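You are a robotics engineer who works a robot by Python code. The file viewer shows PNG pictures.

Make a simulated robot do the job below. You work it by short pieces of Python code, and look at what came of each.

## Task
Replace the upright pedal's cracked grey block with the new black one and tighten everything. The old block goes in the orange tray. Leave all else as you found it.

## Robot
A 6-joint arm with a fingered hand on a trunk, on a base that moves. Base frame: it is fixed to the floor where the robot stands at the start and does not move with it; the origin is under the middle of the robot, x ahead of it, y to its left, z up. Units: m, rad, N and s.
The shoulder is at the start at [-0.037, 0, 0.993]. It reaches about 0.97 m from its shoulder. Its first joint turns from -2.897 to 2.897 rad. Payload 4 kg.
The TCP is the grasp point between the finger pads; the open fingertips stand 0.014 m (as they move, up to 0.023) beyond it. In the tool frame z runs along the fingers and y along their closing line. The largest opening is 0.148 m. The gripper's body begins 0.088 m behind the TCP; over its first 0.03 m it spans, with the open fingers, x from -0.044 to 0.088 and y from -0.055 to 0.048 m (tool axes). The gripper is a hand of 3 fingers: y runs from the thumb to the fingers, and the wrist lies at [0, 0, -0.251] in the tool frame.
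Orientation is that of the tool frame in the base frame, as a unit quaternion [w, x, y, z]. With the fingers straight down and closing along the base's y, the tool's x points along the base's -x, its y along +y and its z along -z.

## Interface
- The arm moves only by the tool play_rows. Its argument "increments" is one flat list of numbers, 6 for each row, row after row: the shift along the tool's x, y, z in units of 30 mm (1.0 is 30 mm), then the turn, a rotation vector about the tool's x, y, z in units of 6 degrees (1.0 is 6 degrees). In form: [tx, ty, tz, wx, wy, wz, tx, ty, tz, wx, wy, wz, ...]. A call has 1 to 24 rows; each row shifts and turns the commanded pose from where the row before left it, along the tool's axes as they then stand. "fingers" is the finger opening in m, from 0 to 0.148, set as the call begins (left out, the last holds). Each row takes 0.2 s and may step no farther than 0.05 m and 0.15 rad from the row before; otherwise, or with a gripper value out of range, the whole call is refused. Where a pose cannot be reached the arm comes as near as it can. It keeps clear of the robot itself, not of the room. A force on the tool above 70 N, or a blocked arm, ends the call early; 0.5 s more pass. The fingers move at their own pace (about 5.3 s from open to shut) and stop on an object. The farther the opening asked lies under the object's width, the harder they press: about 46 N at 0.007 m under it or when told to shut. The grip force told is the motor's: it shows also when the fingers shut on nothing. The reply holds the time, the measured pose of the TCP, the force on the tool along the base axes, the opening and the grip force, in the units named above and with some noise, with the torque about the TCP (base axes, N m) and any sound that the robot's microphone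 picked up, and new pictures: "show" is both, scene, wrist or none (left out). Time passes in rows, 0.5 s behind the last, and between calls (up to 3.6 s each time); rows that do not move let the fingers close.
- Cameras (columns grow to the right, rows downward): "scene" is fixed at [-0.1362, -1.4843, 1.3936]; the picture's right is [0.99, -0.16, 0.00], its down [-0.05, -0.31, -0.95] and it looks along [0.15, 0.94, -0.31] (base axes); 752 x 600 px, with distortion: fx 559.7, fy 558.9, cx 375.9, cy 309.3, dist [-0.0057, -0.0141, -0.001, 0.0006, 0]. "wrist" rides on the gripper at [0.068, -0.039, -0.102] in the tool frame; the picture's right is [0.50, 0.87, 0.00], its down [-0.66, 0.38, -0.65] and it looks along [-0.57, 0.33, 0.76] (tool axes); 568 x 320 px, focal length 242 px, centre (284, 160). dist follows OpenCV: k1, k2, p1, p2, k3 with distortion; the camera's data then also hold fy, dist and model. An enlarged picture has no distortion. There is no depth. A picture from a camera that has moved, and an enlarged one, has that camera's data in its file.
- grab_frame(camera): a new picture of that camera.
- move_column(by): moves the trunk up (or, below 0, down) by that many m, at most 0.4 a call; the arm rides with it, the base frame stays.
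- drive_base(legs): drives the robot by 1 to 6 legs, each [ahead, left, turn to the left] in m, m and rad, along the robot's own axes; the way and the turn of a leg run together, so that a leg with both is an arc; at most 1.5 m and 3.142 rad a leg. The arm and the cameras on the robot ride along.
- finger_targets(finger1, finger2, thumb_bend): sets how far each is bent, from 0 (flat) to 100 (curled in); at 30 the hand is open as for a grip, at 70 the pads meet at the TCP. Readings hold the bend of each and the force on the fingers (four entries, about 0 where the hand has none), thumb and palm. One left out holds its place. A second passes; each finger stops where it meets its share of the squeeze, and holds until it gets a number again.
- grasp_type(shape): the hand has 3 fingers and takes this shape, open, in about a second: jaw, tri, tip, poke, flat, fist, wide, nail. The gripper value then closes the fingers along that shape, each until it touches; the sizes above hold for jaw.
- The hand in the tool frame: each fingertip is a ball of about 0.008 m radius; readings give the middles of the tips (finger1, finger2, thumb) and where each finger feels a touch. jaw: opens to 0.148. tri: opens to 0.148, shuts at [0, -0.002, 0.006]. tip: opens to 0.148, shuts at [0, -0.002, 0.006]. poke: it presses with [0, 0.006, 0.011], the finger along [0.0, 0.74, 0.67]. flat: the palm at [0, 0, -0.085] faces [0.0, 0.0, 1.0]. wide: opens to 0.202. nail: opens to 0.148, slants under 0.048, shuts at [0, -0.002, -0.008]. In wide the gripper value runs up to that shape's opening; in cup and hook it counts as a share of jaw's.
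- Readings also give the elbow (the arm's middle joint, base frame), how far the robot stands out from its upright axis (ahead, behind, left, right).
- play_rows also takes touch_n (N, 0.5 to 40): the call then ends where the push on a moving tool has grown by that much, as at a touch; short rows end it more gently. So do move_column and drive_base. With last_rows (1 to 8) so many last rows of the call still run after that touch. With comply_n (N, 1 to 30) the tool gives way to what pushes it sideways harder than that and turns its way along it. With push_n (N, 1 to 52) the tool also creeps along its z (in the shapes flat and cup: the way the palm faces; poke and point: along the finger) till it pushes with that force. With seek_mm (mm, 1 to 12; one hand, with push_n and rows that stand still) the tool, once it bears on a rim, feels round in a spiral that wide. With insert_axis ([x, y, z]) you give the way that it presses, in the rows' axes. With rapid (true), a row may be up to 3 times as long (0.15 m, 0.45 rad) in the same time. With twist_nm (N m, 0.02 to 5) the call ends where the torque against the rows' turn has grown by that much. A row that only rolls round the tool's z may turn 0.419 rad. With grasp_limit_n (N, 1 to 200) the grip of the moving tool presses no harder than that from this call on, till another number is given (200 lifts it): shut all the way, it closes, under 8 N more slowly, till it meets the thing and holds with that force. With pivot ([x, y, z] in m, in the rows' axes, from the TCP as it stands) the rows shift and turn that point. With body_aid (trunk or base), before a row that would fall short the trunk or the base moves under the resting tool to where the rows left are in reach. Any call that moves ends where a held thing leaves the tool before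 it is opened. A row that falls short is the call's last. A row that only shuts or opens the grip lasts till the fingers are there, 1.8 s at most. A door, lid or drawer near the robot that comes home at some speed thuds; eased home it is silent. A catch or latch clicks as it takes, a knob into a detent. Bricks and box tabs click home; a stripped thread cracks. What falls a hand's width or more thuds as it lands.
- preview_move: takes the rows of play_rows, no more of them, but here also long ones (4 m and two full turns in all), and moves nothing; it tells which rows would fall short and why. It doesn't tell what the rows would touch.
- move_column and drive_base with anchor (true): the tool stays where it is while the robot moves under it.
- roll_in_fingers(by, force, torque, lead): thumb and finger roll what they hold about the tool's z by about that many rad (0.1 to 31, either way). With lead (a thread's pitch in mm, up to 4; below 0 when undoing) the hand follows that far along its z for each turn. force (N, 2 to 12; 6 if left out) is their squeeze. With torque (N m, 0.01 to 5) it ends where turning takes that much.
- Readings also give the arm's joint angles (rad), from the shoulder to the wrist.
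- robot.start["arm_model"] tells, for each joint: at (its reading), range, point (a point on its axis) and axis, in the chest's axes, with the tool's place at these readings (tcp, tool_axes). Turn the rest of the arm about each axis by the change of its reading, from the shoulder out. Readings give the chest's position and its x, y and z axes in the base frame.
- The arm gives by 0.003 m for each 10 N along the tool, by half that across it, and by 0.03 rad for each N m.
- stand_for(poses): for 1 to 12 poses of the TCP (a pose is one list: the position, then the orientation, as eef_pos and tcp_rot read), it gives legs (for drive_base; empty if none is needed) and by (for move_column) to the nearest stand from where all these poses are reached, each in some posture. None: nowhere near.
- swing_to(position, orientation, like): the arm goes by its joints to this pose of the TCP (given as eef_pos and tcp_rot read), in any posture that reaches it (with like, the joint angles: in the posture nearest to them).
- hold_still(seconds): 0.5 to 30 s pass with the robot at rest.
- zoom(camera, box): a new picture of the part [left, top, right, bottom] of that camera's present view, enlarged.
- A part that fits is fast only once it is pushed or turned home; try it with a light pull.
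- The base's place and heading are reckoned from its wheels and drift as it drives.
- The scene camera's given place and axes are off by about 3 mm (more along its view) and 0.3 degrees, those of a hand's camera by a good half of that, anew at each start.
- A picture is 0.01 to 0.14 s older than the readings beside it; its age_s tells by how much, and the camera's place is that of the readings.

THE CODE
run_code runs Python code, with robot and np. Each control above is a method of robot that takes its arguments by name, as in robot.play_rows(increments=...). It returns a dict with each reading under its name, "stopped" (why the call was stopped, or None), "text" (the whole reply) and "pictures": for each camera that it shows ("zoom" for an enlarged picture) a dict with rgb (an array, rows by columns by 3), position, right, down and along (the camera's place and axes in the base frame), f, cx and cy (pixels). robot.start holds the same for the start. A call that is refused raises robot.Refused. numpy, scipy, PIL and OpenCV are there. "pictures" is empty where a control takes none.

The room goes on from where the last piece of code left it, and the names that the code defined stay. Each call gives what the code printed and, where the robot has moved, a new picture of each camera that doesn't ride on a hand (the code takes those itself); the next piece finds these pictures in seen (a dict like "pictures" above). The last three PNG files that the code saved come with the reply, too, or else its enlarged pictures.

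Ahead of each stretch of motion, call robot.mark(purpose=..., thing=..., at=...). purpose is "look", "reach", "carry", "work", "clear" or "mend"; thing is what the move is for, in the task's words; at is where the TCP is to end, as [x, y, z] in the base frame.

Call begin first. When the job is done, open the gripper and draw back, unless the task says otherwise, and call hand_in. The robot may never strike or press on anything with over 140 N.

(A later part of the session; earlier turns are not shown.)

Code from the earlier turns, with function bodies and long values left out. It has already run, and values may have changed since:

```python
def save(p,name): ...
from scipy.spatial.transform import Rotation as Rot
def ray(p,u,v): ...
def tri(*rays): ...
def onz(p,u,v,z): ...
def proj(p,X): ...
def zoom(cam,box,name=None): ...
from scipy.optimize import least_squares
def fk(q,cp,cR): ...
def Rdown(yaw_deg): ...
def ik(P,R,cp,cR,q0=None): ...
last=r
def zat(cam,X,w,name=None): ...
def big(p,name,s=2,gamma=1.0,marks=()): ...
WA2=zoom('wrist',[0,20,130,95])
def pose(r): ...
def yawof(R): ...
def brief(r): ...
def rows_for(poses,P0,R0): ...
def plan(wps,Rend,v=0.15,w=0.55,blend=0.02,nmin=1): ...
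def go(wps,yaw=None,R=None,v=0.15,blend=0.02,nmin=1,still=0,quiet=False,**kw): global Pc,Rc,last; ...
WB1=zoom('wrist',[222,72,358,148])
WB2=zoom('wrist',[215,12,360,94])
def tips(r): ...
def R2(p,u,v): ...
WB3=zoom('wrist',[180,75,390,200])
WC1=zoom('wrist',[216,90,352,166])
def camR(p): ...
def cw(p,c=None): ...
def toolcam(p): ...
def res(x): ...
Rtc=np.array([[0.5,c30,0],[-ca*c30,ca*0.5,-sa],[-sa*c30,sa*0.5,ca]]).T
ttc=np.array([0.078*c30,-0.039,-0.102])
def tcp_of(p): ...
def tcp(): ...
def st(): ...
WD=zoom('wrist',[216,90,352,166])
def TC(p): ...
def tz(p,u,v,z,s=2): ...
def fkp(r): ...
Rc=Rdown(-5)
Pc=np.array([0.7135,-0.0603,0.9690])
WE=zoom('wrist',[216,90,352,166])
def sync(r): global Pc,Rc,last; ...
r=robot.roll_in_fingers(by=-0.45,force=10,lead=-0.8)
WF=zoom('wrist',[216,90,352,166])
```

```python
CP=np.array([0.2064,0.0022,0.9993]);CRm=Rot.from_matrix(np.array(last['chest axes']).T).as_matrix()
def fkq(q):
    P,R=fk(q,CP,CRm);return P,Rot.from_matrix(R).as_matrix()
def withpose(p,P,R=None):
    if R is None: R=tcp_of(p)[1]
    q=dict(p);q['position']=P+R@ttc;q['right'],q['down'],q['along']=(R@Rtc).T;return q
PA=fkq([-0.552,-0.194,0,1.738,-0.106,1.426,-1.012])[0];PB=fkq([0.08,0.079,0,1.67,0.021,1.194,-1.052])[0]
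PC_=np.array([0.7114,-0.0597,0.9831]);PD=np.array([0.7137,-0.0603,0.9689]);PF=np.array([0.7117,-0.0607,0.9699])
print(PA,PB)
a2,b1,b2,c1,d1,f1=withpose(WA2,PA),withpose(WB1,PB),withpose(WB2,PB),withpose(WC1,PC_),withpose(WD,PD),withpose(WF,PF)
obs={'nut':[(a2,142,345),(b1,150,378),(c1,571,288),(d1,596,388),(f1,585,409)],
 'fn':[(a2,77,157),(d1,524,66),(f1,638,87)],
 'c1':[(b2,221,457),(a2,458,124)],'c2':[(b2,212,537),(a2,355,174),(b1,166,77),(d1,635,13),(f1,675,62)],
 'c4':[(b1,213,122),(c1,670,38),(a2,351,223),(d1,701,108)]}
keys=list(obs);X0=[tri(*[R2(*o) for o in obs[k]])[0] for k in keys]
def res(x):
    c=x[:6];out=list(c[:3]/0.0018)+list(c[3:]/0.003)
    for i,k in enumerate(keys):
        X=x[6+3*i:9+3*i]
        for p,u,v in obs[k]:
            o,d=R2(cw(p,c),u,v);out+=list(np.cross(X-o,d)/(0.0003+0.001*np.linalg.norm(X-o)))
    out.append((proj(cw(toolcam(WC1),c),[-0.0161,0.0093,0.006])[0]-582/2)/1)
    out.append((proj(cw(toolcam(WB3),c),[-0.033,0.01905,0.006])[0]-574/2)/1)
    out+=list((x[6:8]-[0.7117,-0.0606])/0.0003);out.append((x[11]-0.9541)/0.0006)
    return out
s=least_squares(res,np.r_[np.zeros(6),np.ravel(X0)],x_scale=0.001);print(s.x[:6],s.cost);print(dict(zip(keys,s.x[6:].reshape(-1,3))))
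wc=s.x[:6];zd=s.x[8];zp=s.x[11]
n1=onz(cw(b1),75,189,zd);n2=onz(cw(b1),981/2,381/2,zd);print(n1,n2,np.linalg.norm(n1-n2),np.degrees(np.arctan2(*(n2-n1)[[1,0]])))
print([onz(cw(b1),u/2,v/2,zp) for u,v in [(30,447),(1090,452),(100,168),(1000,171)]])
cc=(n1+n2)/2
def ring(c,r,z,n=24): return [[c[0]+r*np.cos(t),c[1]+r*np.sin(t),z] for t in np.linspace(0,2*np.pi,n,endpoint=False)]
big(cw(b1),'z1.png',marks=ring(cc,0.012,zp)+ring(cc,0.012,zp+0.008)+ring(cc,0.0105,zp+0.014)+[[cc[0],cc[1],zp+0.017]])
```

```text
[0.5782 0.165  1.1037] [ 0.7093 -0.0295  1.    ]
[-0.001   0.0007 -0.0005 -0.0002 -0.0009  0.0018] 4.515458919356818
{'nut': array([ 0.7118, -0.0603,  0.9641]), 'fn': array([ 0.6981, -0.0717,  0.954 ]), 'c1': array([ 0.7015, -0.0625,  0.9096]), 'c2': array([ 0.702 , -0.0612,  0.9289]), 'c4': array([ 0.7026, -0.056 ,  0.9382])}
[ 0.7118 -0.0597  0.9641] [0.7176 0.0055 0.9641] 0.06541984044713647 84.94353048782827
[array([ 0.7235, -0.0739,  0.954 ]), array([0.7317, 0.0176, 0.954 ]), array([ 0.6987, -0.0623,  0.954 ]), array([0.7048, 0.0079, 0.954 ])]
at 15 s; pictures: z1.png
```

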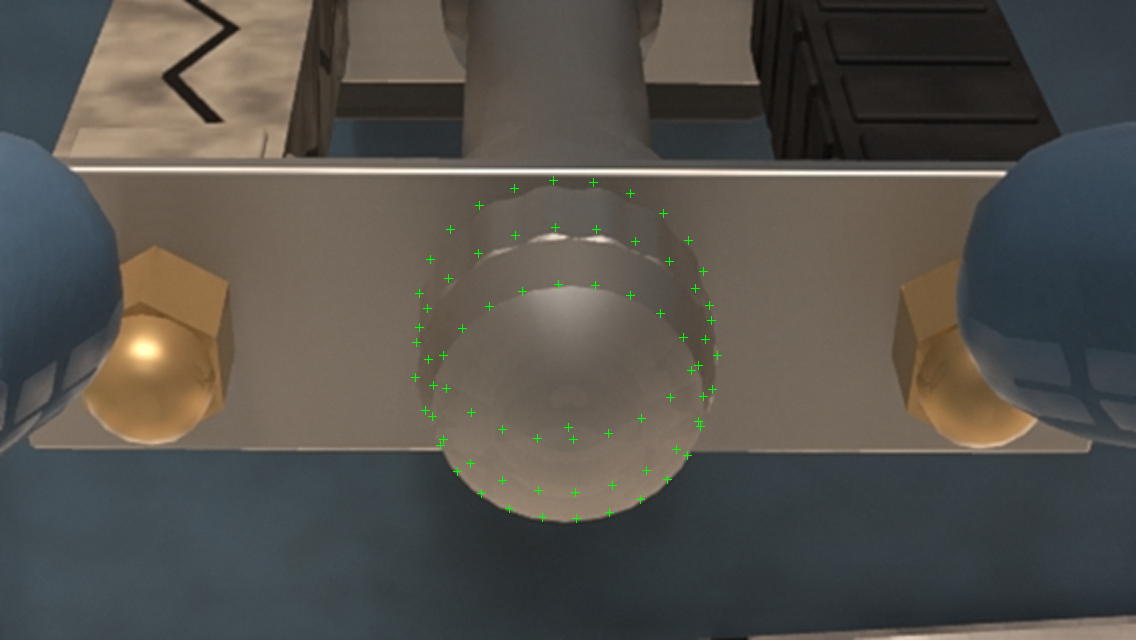

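```python
ZP=0.954;U=np.array([np.cos(np.radians(84.94)),np.sin(np.radians(84.94))])
NN=np.array([0.7117,-0.0604]);NF=NN+0.0654*U;CC=(NN+NF)/2
def go(wps,yaw=None,R=None,v=0.15,w=0.7,blend=0.02,nmin=1,still=0,quiet=False,**kw):
    global Pc,Rc,last
    Rend=R if R is not None else (Rc if yaw is None else Rdown(yaw))
    ps=plan(wps,Rend,v=v,w=w,blend=blend,nmin=nmin)
    inc=rows_for(ps,Pc,Rc)+[0.0]*6*min(still,24-len(ps))
    r=robot.play_rows(increments=inc,**kw);last=r
    if r['stopped'] or 'push_n' in kw or 'comply_n' in kw: sync(r)
    else: Pc,Rc=ps[-1]
    if not quiet: brief(r);print('    FK',fkp(r),'FK-Pc',(fkp(r)-Pc)*1000)
    return r
def view(marks=(),box=[216,90,352,166],sbox=[560,258,612,300],gamma=0.8):
    global WV,SV
    WV=cw(withpose(zoom('wrist',box),fkp(last)));big(WV,'z1.png',marks=marks,gamma=gamma)
    if sbox: SV=zoom('scene',sbox,'z3.png')
robot.mark(purpose='reach',thing="dust cap",at=[*CC,0.9755])
r=go([[*NN,0.996],[*CC,0.996],[*CC,0.9755]],yaw=-95,blend=0.012,fingers=0.031)
view(box=[200,80,368,175],marks=ring(CC,0.0105,ZP+0.014))
```

```text
t 19.0 P [ 0.7153 -0.0281  0.9751] yaw -94.6 z-axis [-0.0042  0.0016] F [0.8, 0.6, 0.4] M [0.04, 0.01, 0.0] w 0.0309 gf 0.0 ff [0.1, 0.0, 0.0, 0.0, 0.0, 0.1] stop None
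    fingertips: [[0.0198, 0.0121, 0.0067], [-0.0201, 0.0124, 0.0064], [-0.0005, -0.0233, 0.0065]]
    joints allow a turn about the tool's z of: [2.967, -2.967]
    FK [ 0.7148 -0.0265  0.976 ] FK-Pc [0.1715 1.3357 0.5219]
at 19 s; pictures: scene, z1.png, z3.png
```

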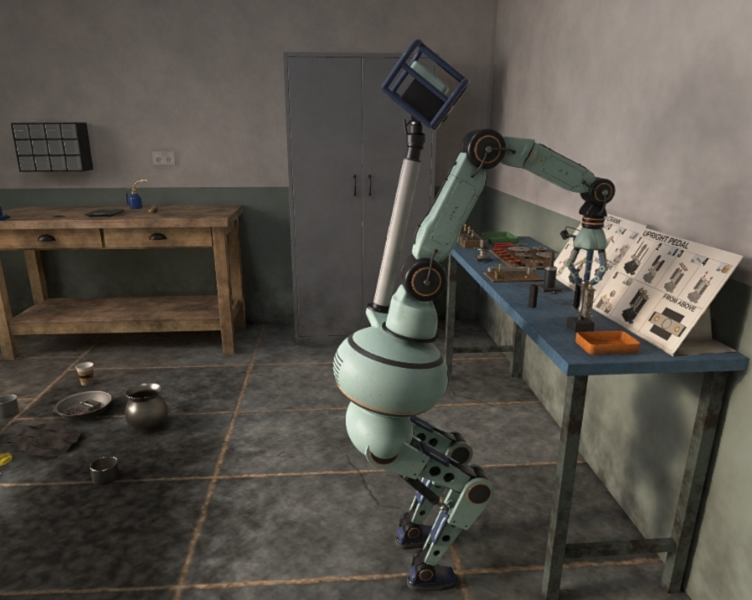

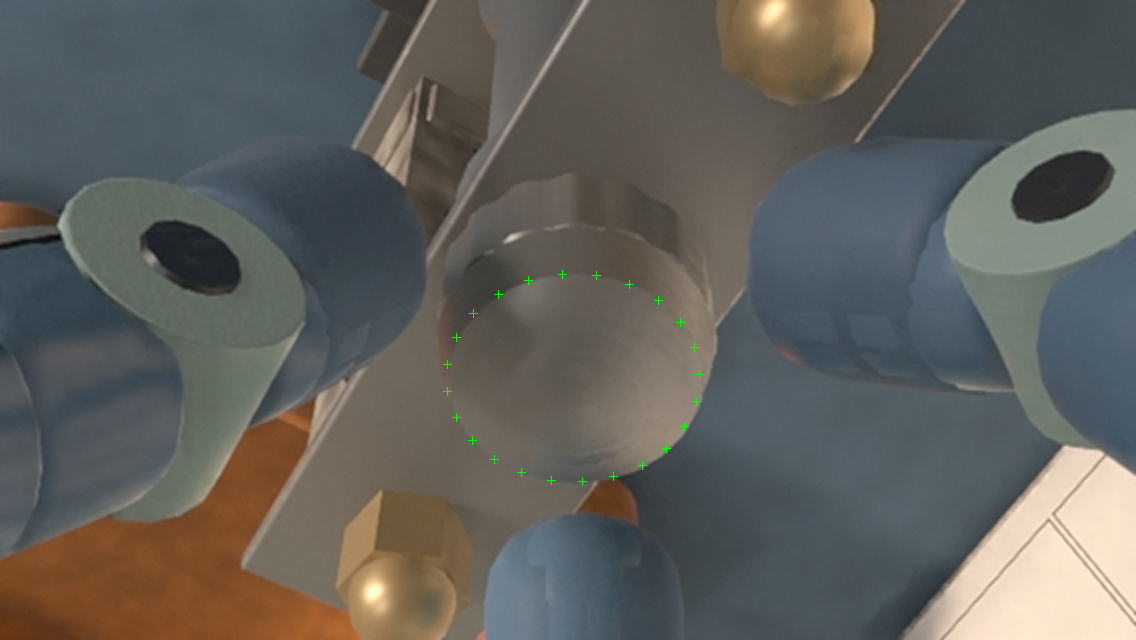

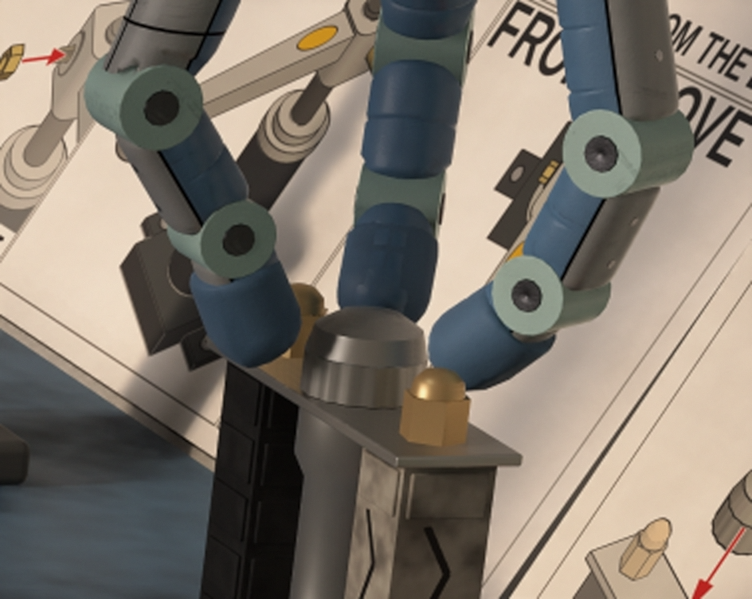

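```python
r=go([Pc+[0,-0.0008,-0.0003]],fingers=0.0,grasp_limit_n=10,still=3)
view(box=[200,80,368,175])
```

```text
t 20.7 P [ 0.7141 -0.0293  0.9761] yaw -94.6 z-axis [-0.0014  0.0015] F [-1.3, 0.2, 0.4] M [0.03, -0.03, 0.04] w 0.0159 gf 6.8 ff [7.2, 4.8, 0.0, 0.0, 7.7, 0.0] stop None
    mean force: [-1.36, 0.36, 0.09]
    fingertips: [[0.0147, 0.0092, 0.0062], [-0.0131, 0.0066, 0.0049], [-0.0001, -0.0166, 0.0059]]
    touch: [[0.0099, 0.0063, 0.0082], [-0.0078, 0.0051, 0.0073], [0.0005, -0.0096, 0.0078]]
    joints allow a turn about the tool's z of: [2.967, -2.967]
    FK [ 0.7144 -0.0283  0.9755] FK-Pc [-0.2271  0.3356  0.3057]
at 21 s; pictures: scene, z1.png, z3.png
```

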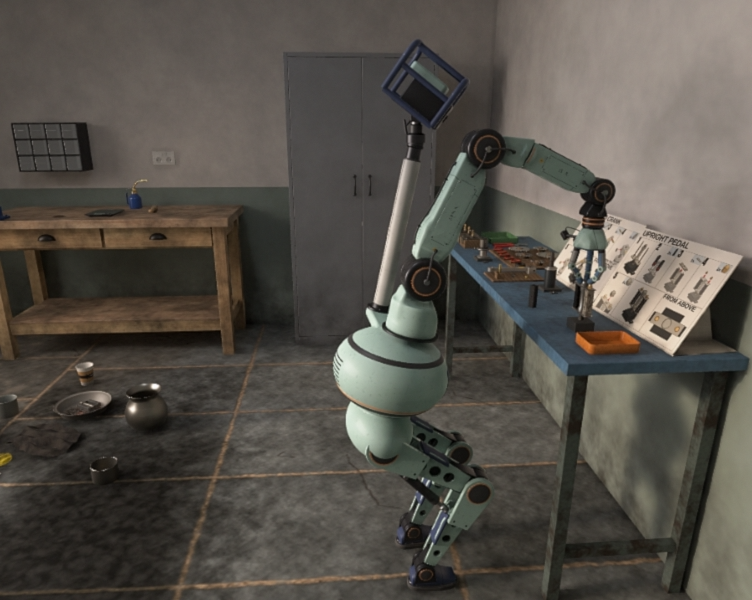

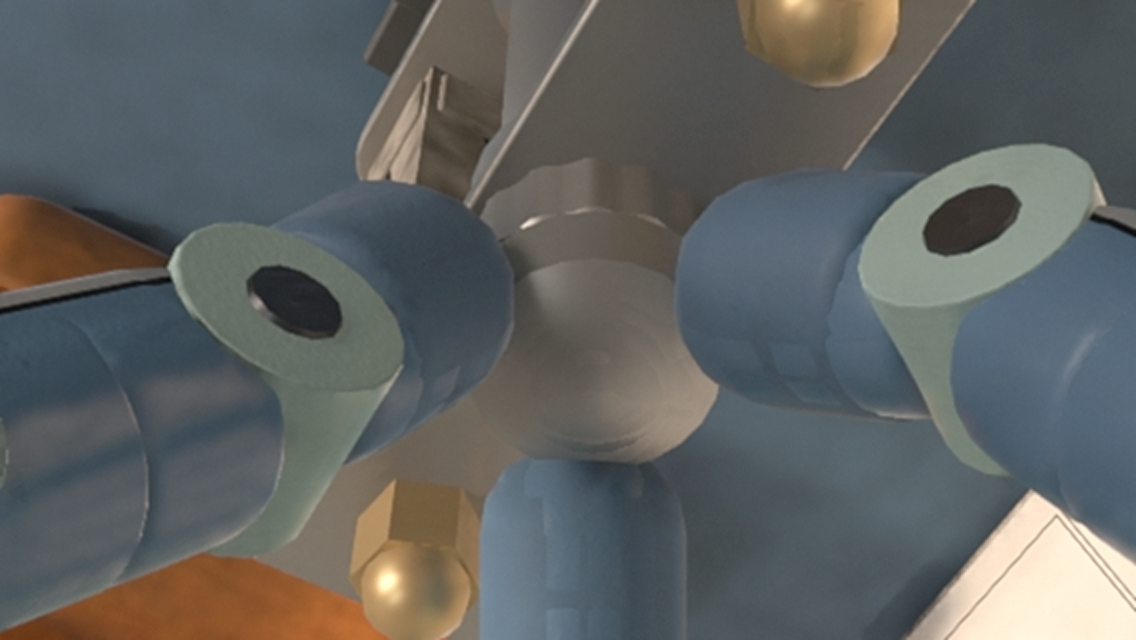

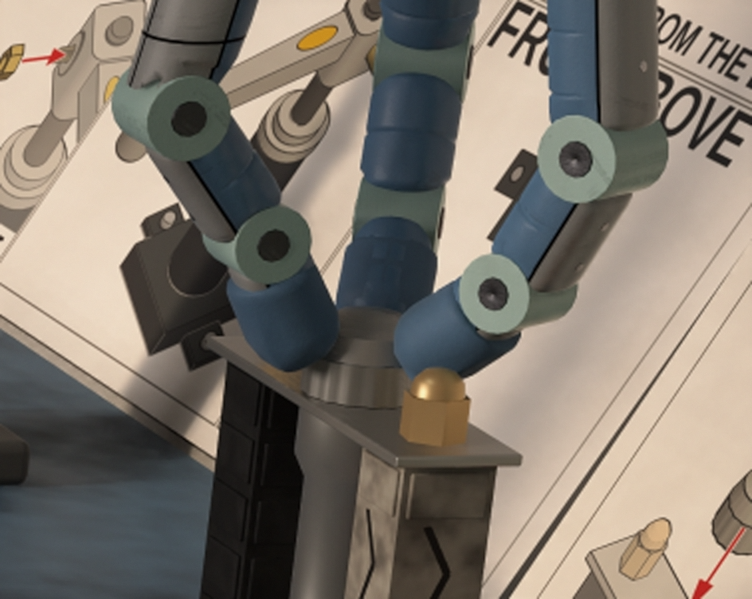

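```python
robot.mark(purpose='work',thing="dust cap",at=[*CC,0.98])
def roll(**kw):
    r=robot.roll_in_fingers(**kw);brief(r);sync(r);print('    FK',Pc,'q7',r['joint angles'][6]);return r
r=roll(by=-2.6,force=12,lead=-1.0)
view(box=[200,80,368,175],marks=ring(CC,0.0105,ZP+0.014))
```

```text
t 27.4 P [ 0.7168 -0.0268  0.9841] yaw 54.7 z-axis [-0.0036 -0.0018] F [0.8, -0.2, 2.9] M [-0.02, 0.01, 0.01] w 0.0069 gf 0.0 ff [3.2, 0.0, 0.0, 0.1, 0.1, 0.0] stop the grip shut on nothing
    fingertips: [[0.0068, 0.0042, 0.0044], [-0.0086, 0.0048, 0.0048], [0.0002, -0.009, 0.0052]]
    touch: [[0.005, 0.0013, 0.0125], -, -]
    fingers rolled: -2.601
    strokes: 2
    stopped: the grip shut on nothing
    FK [ 0.7171 -0.0266  0.9851] q7 -2.595
at 28 s; pictures: scene, z1.png, z3.png
```

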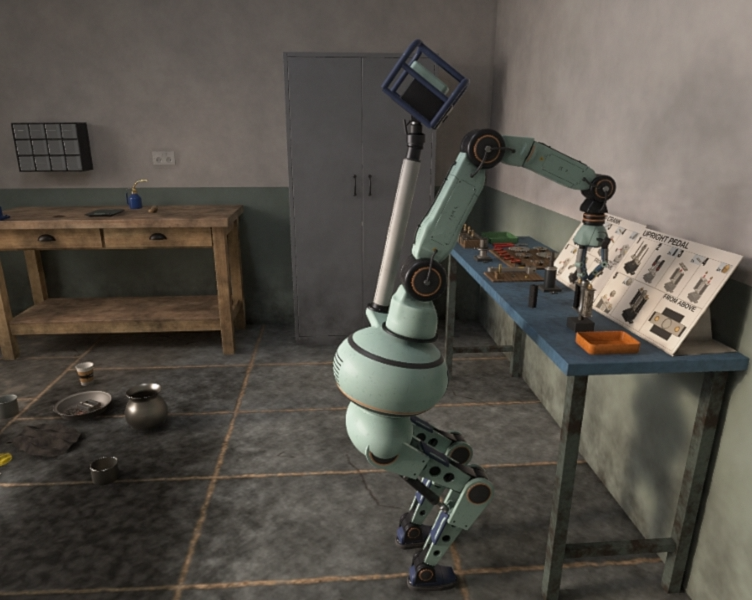

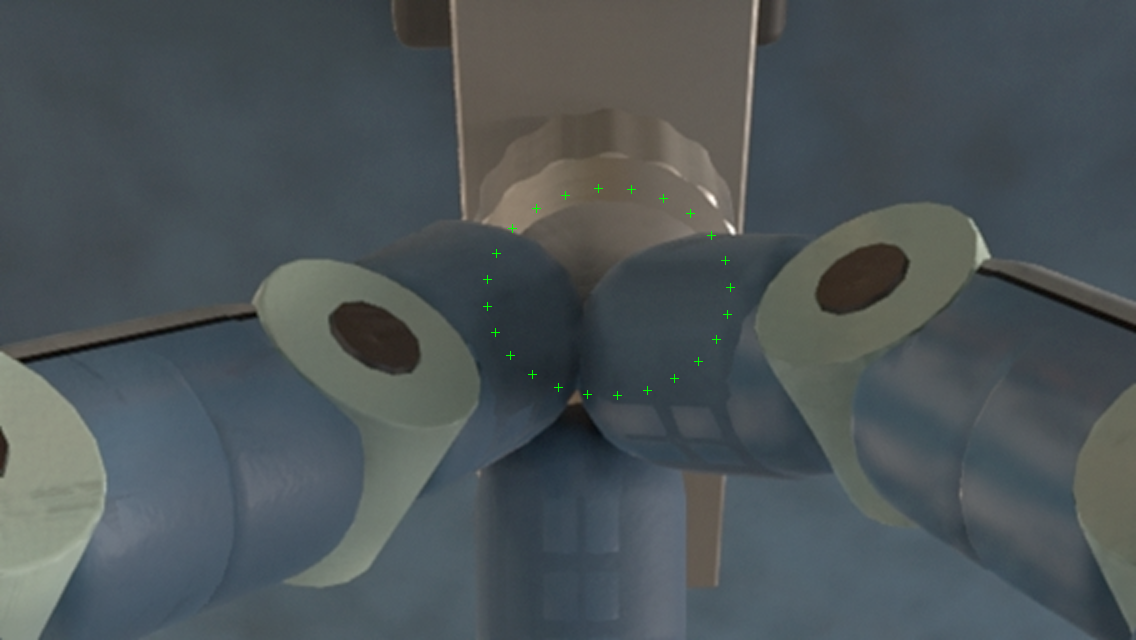

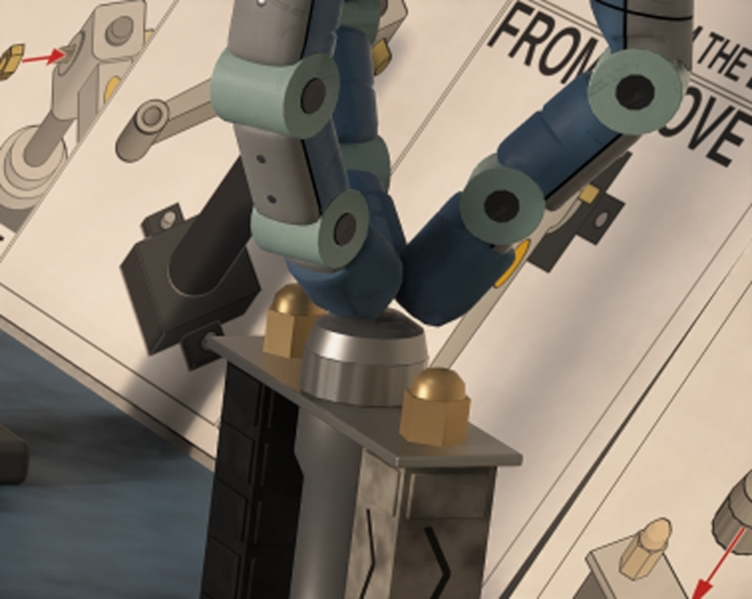

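```python
import re,ast
def pv(inc):
    t=robot.preview_move(increments=[float(x) for x in inc])['text']
    return np.array(ast.literal_eval(re.search(r'base frame\): (\[\[.*\]\])',t).group(1)))
def cmd_pose(n=4):
    base=pv([0,0,0,0,0,0]).mean(0)
    ex=(pv([100,0,0,0,0,0]).mean(0)-base)/3;ez=(pv([0,0,100,0,0,0]).mean(0)-base)/3
    R=Rot.from_matrix(np.array([ex,np.cross(ez,ex),ez]).T).as_matrix()
    acc=[]
    for i in range(n):
        for k,ro in enumerate((0,30)):
            d=np.ones(3)*0.001*(i+0.5*k)/n
            acc.append(pv(list(R.T@d/0.03)+[0,ro*0.99999,0]).mean(0)-d)
    m=np.mean(acc,0)   # flip about y cancels the tips' x and z
    yb=np.mean([t[1] for t in last['fingertips']]) if last['grip_force']>1 else 0
    return m-R[:,1]*yb,R
import time;t0=time.time()
P,R=cmd_pose();print(P,yawof(R),R[:,2],Pc,time.time()-t0)
```

```text
Traceback (most recent call last):
  File "code24", line 19, in <module>
    P,R=cmd_pose();print(P,yawof(R),R[:,2],Pc,time.time()-t0)
        ~~~~~~~~^^
  File "code24", line 8, in cmd_pose
    ex=(pv([100,0,0,0,0,0]).mean(0)-base)/3;ez=(pv([0,0,100,0,0,0]).mean(0)-base)/3
        ~~^^^^^^^^^^^^^^^^^
  File "code24", line 4, in pv
    t=robot.preview_move(increments=[float(x) for x in inc])['text']
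      ~~~~~~~~~~~~~~~~~~^^^^^^^^^^^^^^^^^^^^^^^^^^^^^^^^^^^^
Refused: 100.0 is not a number from -50 to 50
at 28 s; pictures: scene
```

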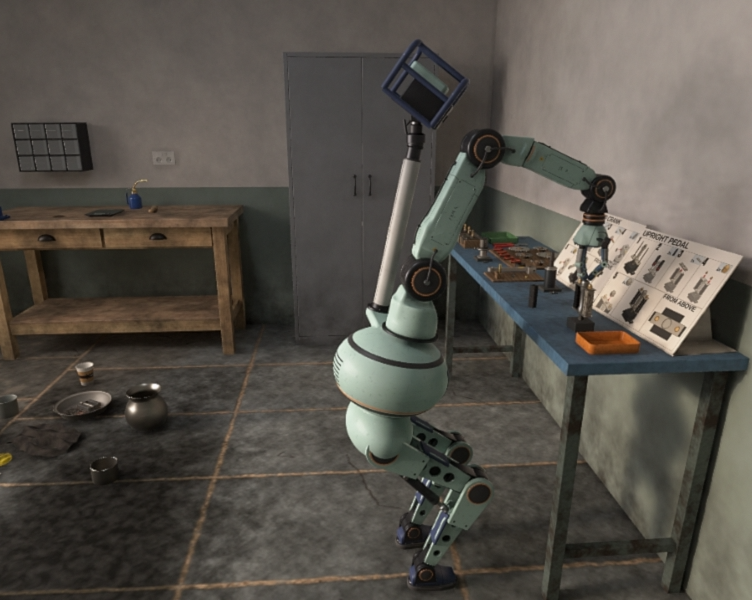

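```python
def cmd_pose(n=4):
    base=pv([0,0,0,0,0,0]).mean(0)
    R0=pose(last)[1]
    a=R0.T@np.array([0,1.,0]);a[2]=0;a/=np.linalg.norm(a)
    ea=(pv(list(a*10)+[0,0,0]).mean(0)-pv(list(-a*10)+[0,0,0]).mean(0))/0.6
    ez=(pv([0,0,10,0,0,0]).mean(0)-pv([0,0,-6,0,0,0]).mean(0))/0.48
    R=Rot.align_vectors([ea,ez],[a,[0,0,1]])[0].as_matrix()
    sg=1 if last['joint angles'][6]<0 else -1
    acc=[]
    for i in range(n):
        for k,ro in enumerate((0,30*sg)):
            d=np.ones(3)*0.001*(i+0.5*k)/n
            acc.append(pv(list(R.T@d/0.03)+[0,0,ro]).mean(0)-d)
    zt=np.mean([t[2] for t in last['fingertips']])
    return np.mean(acc,0)-R[:,2]*zt,R
t0=time.time()
P,R=cmd_pose();print(P,yawof(R),R[:,2],Pc,time.time()-t0)
```

```text
[ 0.717  -0.0269  0.9832] 54.63616574228677 [-0.0035 -0.0019 -1.    ] [ 0.7171 -0.0266  0.9851] 1.9799325466156006
at 28 s; pictures: scene
```

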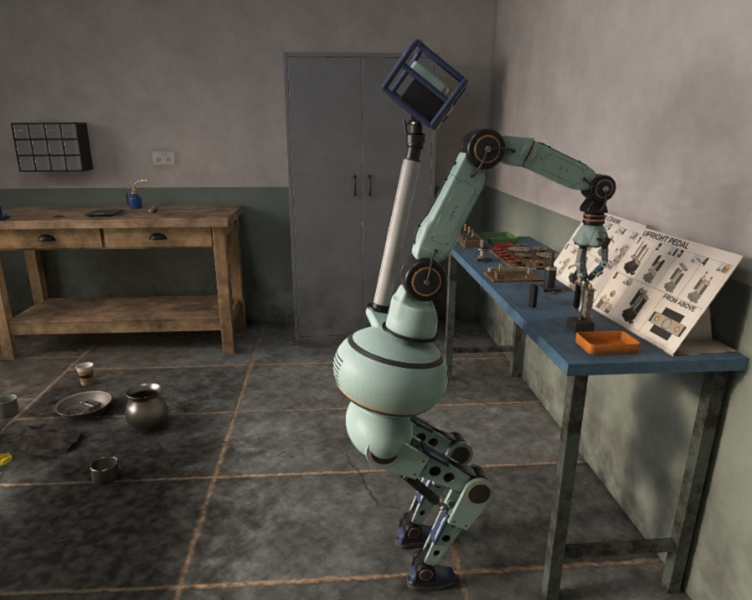

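```python
def sync(r):
    global Pc,Rc,last
    last=r;Pc,Rc=cmd_pose()
sync(last)
def curyaw():
    y=yawof(Rc);ap=-94.6-np.degrees(last['joint angles'][6])
    return y+360*np.round((ap-y)/360)
def spin(yaw,P1=None,P2=None,pre=0,post=0,step=0.41,nend=1,quiet=False,**kw):
    """roll the wrist to yaw; first row goes to P1, last rows to P2"""
    global Pc,Rc,last
    y0=curyaw();tot=np.radians(yaw-y0);sg=np.sign(tot);A=abs(tot)
    P1=Pc.copy() if P1 is None else np.array(P1,float);P2=P1 if P2 is None else np.array(P2,float)
    e=min(0.135,A/(1+nend));mid=A-e*(1+nend);n=int(np.ceil(mid/step-1e-9))
    inc=[0.0]*6*pre
    y=y0+sg*np.degrees(e);inc+=rows_for([(P1,Rdown(y))],Pc,Rc)
    for i in range(n): inc+=[0,0,0,0,0,float(-sg*mid/n/np.radians(6))]
    y+=sg*np.degrees(mid)
    inc+=rows_for([(P1+(P2-P1)*(i+1)/nend,Rdown(y+sg*np.degrees(e)*(i+1))) for i in range(nend)],P1,Rdown(y))+[0.0]*6*post
    r=robot.play_rows(increments=inc,**kw);last=r
    if r['stopped'] or 'push_n' in kw: sync(r)
    else: Pc,Rc=P2.copy(),Rdown(yaw)
    if not quiet: brief(r);print('    FK',fkp(r),'FK-Pc',(fkp(r)-Pc)*1000,'yaw',round(curyaw(),1))
    return r
CC=np.array([0.7148,-0.0276])
robot.mark(purpose='work',thing="dust cap",at=[*CC,0.9755])
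spin(-260,P1=[*CC,0.9855],P2=[*CC,0.9752],nend=3,fingers=0.028)
view(box=[200,80,368,175],marks=ring(CC,0.0105,ZP+0.0145));big(WV,'z2.png',marks=ring(CC,0.0105,ZP+0.0145))
```

```text
t 31.4 P [ 0.7154 -0.0277  0.9755] yaw 100.1 z-axis [ 0.0044 -0.001 ] F [-0.1, -0.7, -0.3] M [-0.03, 0.02, 0.0] w 0.0275 gf 0.0 ff [0.0, 0.0, 0.0, 0.0, 0.1, 0.1] stop None
    fingertips: [[0.0194, 0.011, 0.0056], [-0.0186, 0.0114, 0.0058], [0.0002, -0.0215, 0.006]]
    joints allow a turn about the tool's z of: [0.0, -5.76]
    FK [ 0.7152 -0.028   0.9761] FK-Pc [ 0.3765 -0.3914  0.9351] yaw -260.0
at 31 s; pictures: scene, z1.png, z3.png, z2.png
```

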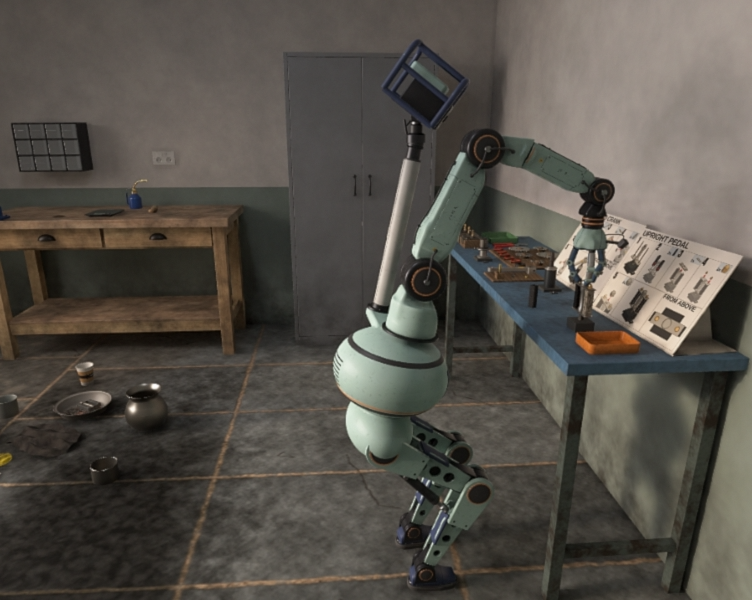

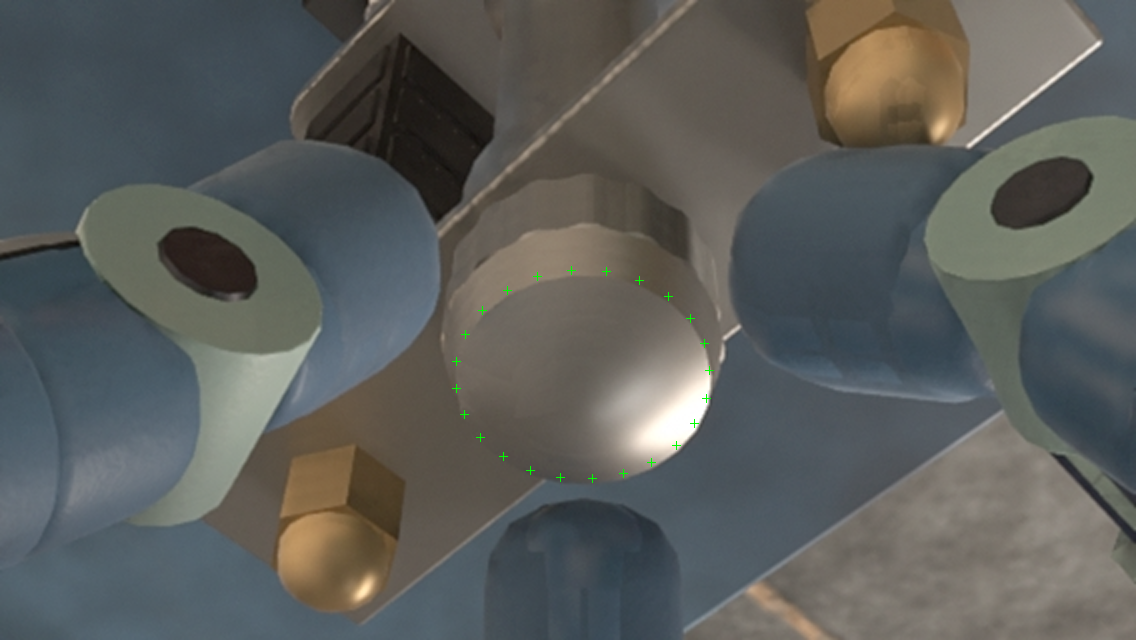

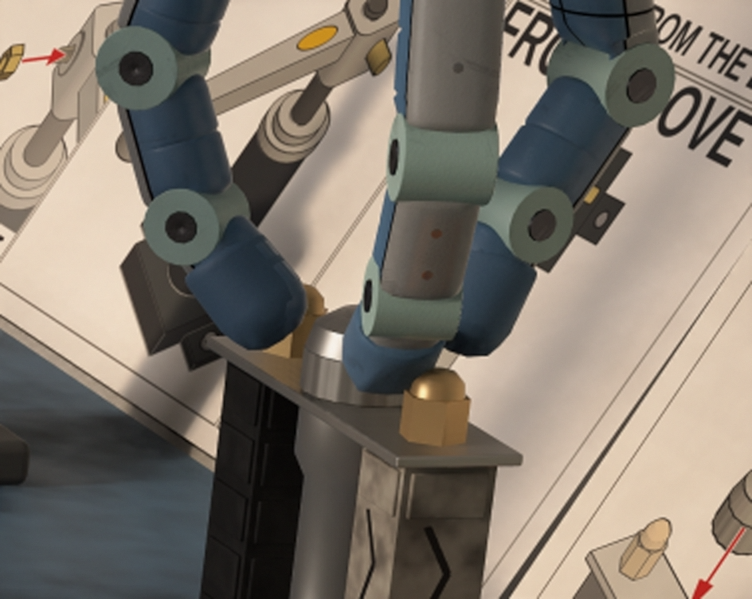

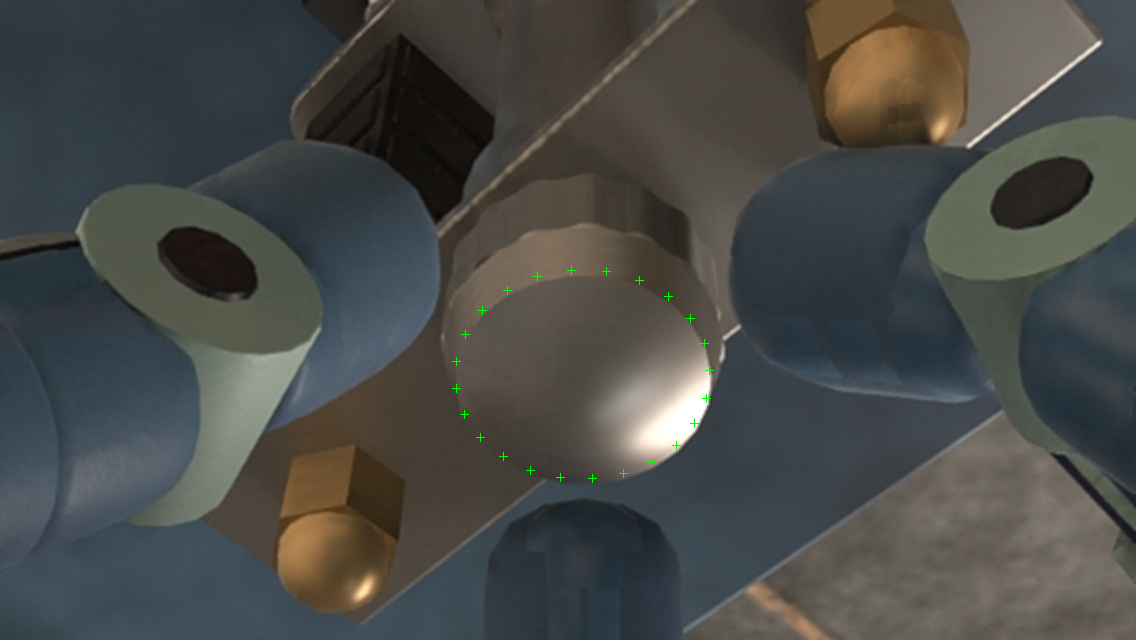

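```python
spin(70,P2=Pc+[0,0,0.001],pre=2,post=2,fingers=0.0,grasp_limit_n=8)
view(box=[200,80,368,175],marks=ring(CC,0.0105,ZP+0.0155))
```

```text
t 36.1 P [ 0.7154 -0.0279  0.9768] yaw 70.0 z-axis [ 0.0011 -0.0016] F [2.6, -2.2, 0.0] M [0.0, -0.02, -0.04] w 0.016 gf 8.7 ff [6.0, 5.9, 0.0, 0.0, 8.6, 0.0] stop None
    mean force: [2.31, -2.01, 0.38]
    fingertips: [[0.0138, 0.0087, 0.0052], [-0.014, 0.007, 0.0058], [-0.0004, -0.0161, 0.0066]]
    touch: [[0.0098, 0.0051, 0.0072], [-0.01, 0.0052, 0.007], [0.0011, -0.0098, 0.0077]]
    joints allow a turn about the tool's z of: [5.76, 0.0]
    FK [ 0.7152 -0.0265  0.9773] FK-Pc [0.3523 1.1164 1.1041] yaw 70.0
at 36 s; pictures: scene, z1.png, z3.png
```

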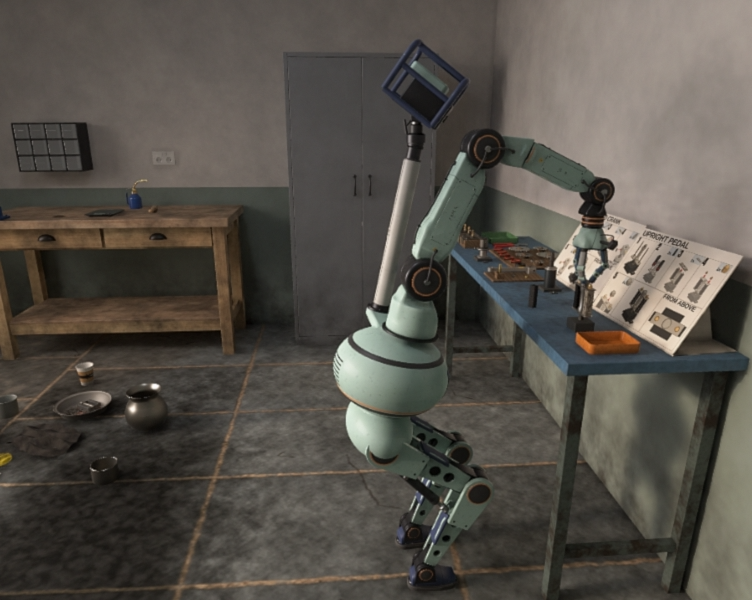

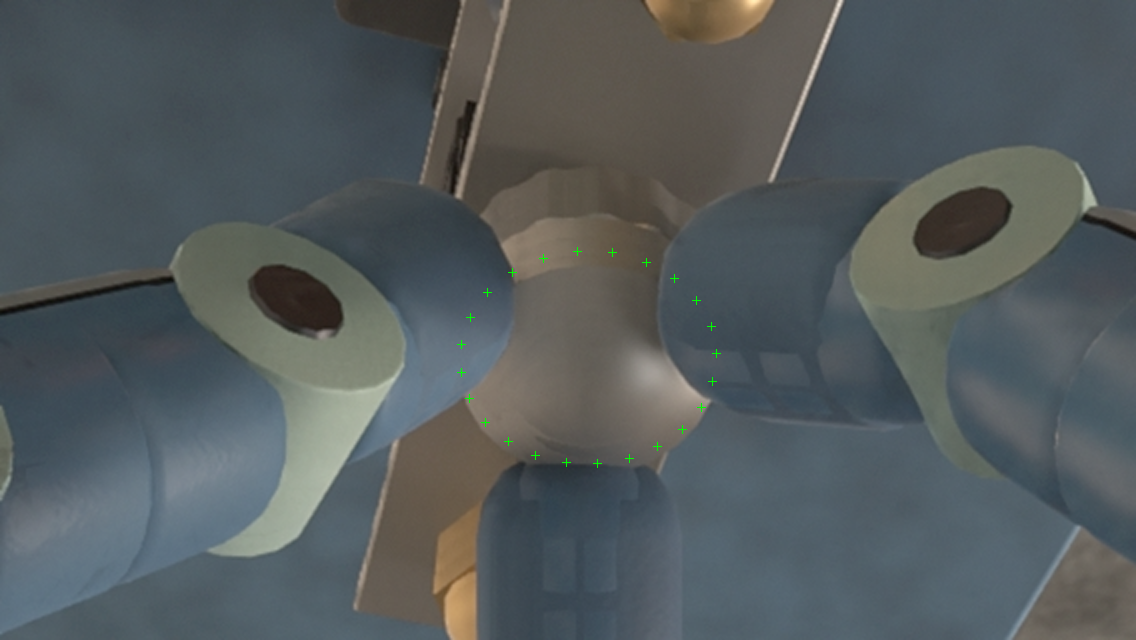

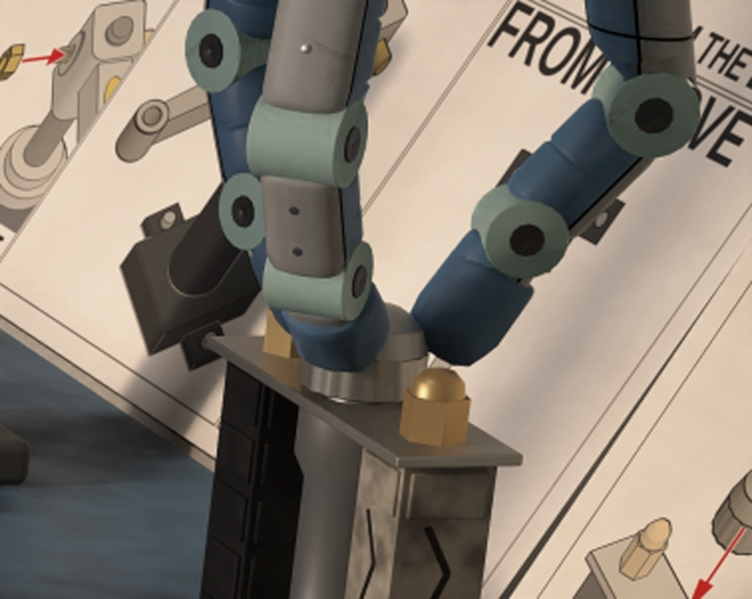

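```python
def undo_stroke(C,z,open_w,lift=0.0022,y0=-260,y1=70,hop=0.0,gl=8):
    spin(y0,P1=[*C,max(Pc[2],z+hop)],P2=[*C,z],pre=1,nend=2,fingers=open_w,quiet=True)
    if last['stopped']: brief(last);return last
    return spin(y1,P2=[*C,z+lift],pre=2,post=2,fingers=0.0,grasp_limit_n=gl)
r=undo_stroke(CC,0.9748,0.028,hop=0.005)
view(box=[200,80,368,175],marks=ring(CC,0.0105,ZP+0.0165))
```

```text
t 45.5 P [ 0.7142 -0.0277  0.9777] yaw 70.4 z-axis [0.0021 0.0039] F [1.1, 3.0, -1.5] M [0.0, -0.03, -0.02] w 0.0181 gf 7.9 ff [6.8, 5.8, 0.1, 0.0, 6.3, 0.0] stop None
    mean force: [0.62, 2.11, -1.22]
    fingertips: [[0.0147, 0.0081, 0.0064], [-0.0124, 0.0077, 0.0049], [0.0001, -0.0167, 0.0046]]
    touch: [[0.01, 0.0043, 0.0073], [-0.0085, 0.0055, 0.0064], [-0.0002, -0.0115, 0.0069]]
    joints allow a turn about the tool's z of: [5.76, 0.0]
    FK [ 0.7143 -0.0267  0.9777] FK-Pc [-0.4622  0.9059  0.6986] yaw 70.0
at 46 s; pictures: scene, z1.png, z3.png
```

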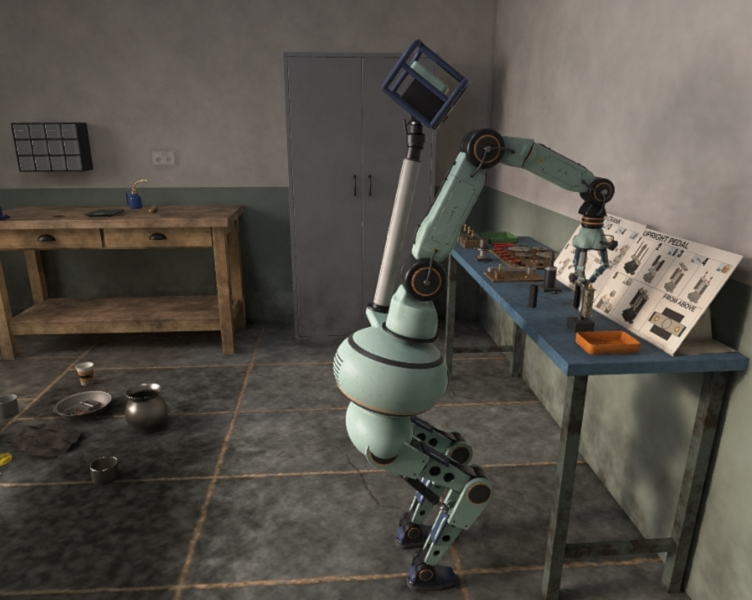

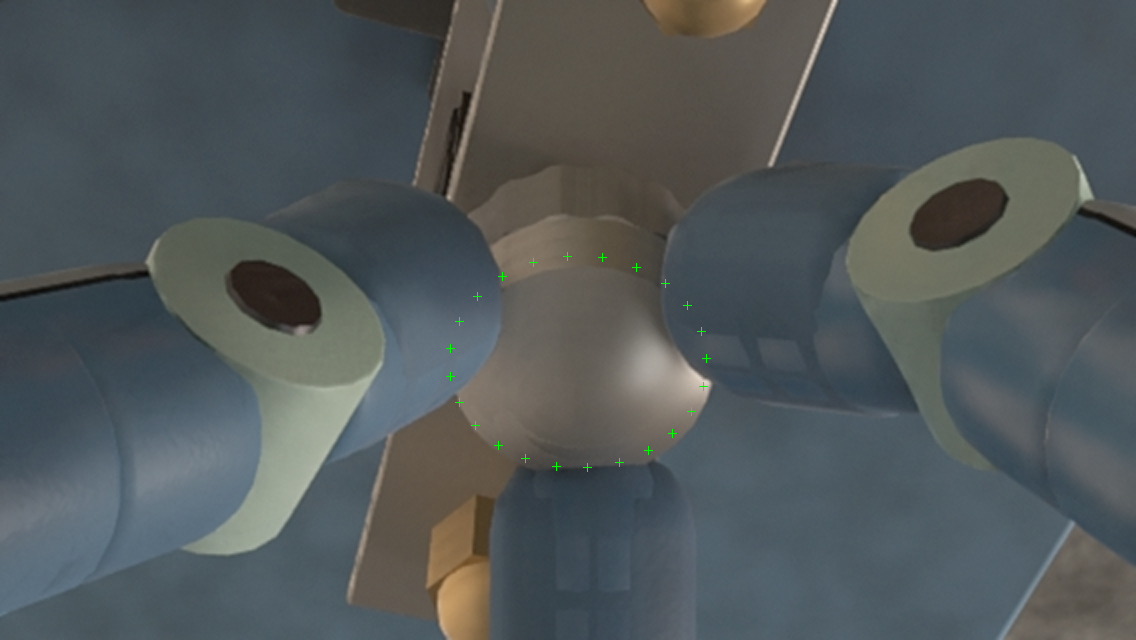

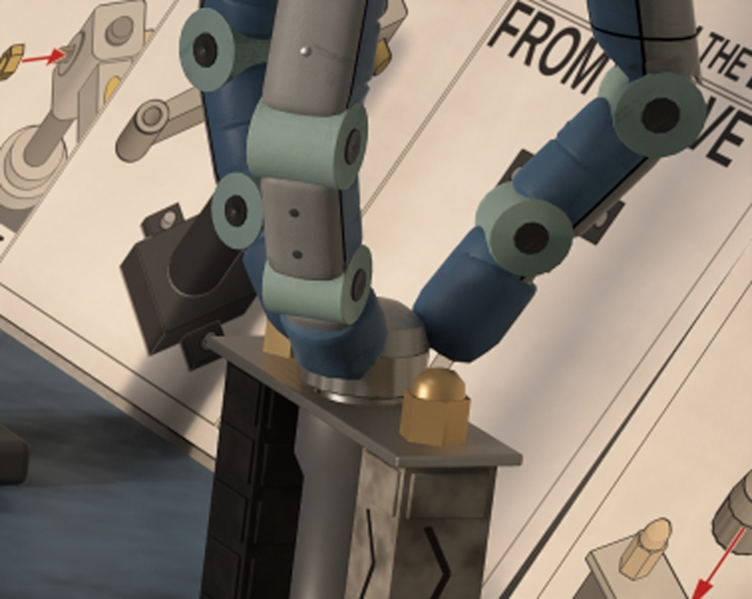

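```python
r=undo_stroke(CC,0.9748,0.028,hop=0.005,lift=0.0026)
view(box=[200,80,368,175],marks=ring(CC,0.0105,ZP+0.0175))
```

```text
t 55.0 P [ 0.7139 -0.028   0.9796] yaw 70.6 z-axis [-0.0016 -0.0012] F [1.6, -1.0, 0.4] M [0.0, -0.01, -0.01] w 0.0169 gf 8.3 ff [7.1, 6.5, 0.1, 0.0, 7.6, 0.0] stop None
    mean force: [1.6, -1.36, -0.43]
    fingertips: [[0.013, 0.007, 0.0054], [-0.0139, 0.0089, 0.0057], [-0.0007, -0.0158, 0.0068]]
    touch: [[0.0094, 0.0035, 0.0083], [-0.0096, 0.0057, 0.0071], [0.0002, -0.0112, 0.0063]]
    joints allow a turn about the tool's z of: [5.76, 0.0]
    FK [ 0.7142 -0.0272  0.9787] FK-Pc [-0.5602  0.3751  1.2654] yaw 70.0
at 55 s; pictures: scene, z1.png, z3.png
```

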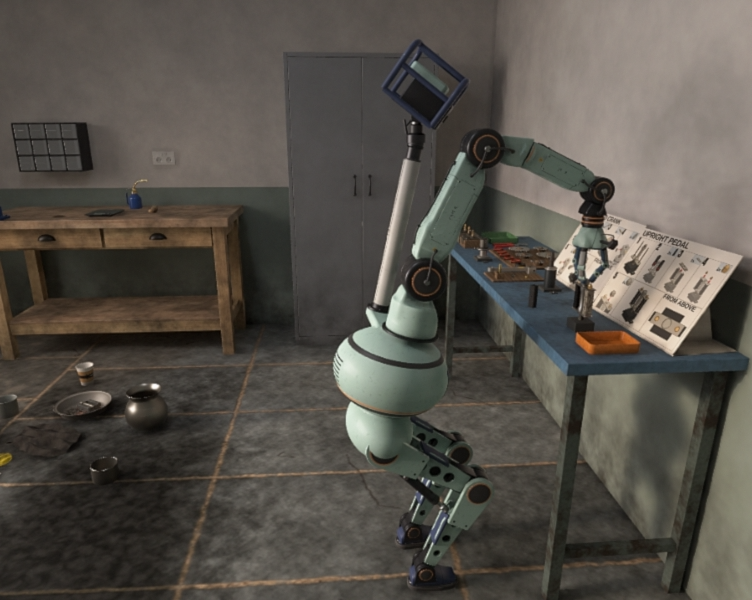

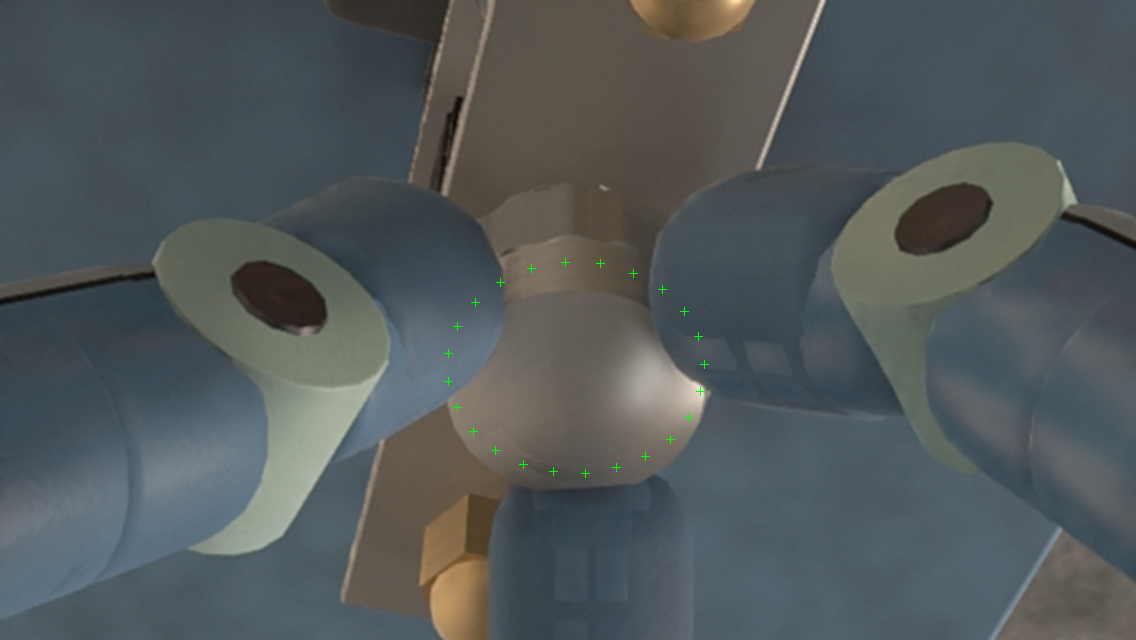

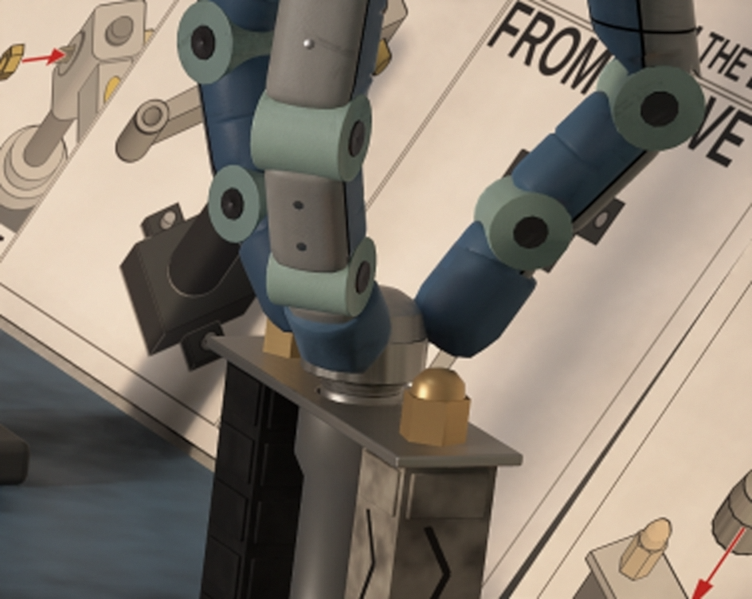

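```python
CAPP=np.array([0.73,0.11])
robot.mark(purpose='carry',thing="dust cap",at=[*CAPP,0.842])
r=go([[*CC,1.0]],v=0.025,touch_n=3)
view(box=[150,40,418,190])
```

```text
t 56.7 P [ 0.7141 -0.0279  1.0002] yaw 70.2 z-axis [-0.0028  0.0005] F [-0.3, 0.3, 0.1] M [0.0, 0.02, -0.02] w 0.0176 gf 5.7 ff [4.8, 5.3, 0.1, 0.0, 4.3, 0.0] stop None
    fingertips: [[0.0137, 0.0084, 0.0063], [-0.0153, 0.0083, 0.0059], [-0.0007, -0.0173, 0.0062]]
    touch: [[0.0083, 0.0051, 0.0085], [-0.0113, 0.0045, 0.0073], [-0.0007, -0.0118, 0.0072]]
    joints allow a turn about the tool's z of: [5.76, 0.0]
    FK [ 0.7131 -0.0277  1.0002] FK-Pc [-1.7475 -0.0562  0.1866]
at 57 s; pictures: scene, z1.png, z3.png
```

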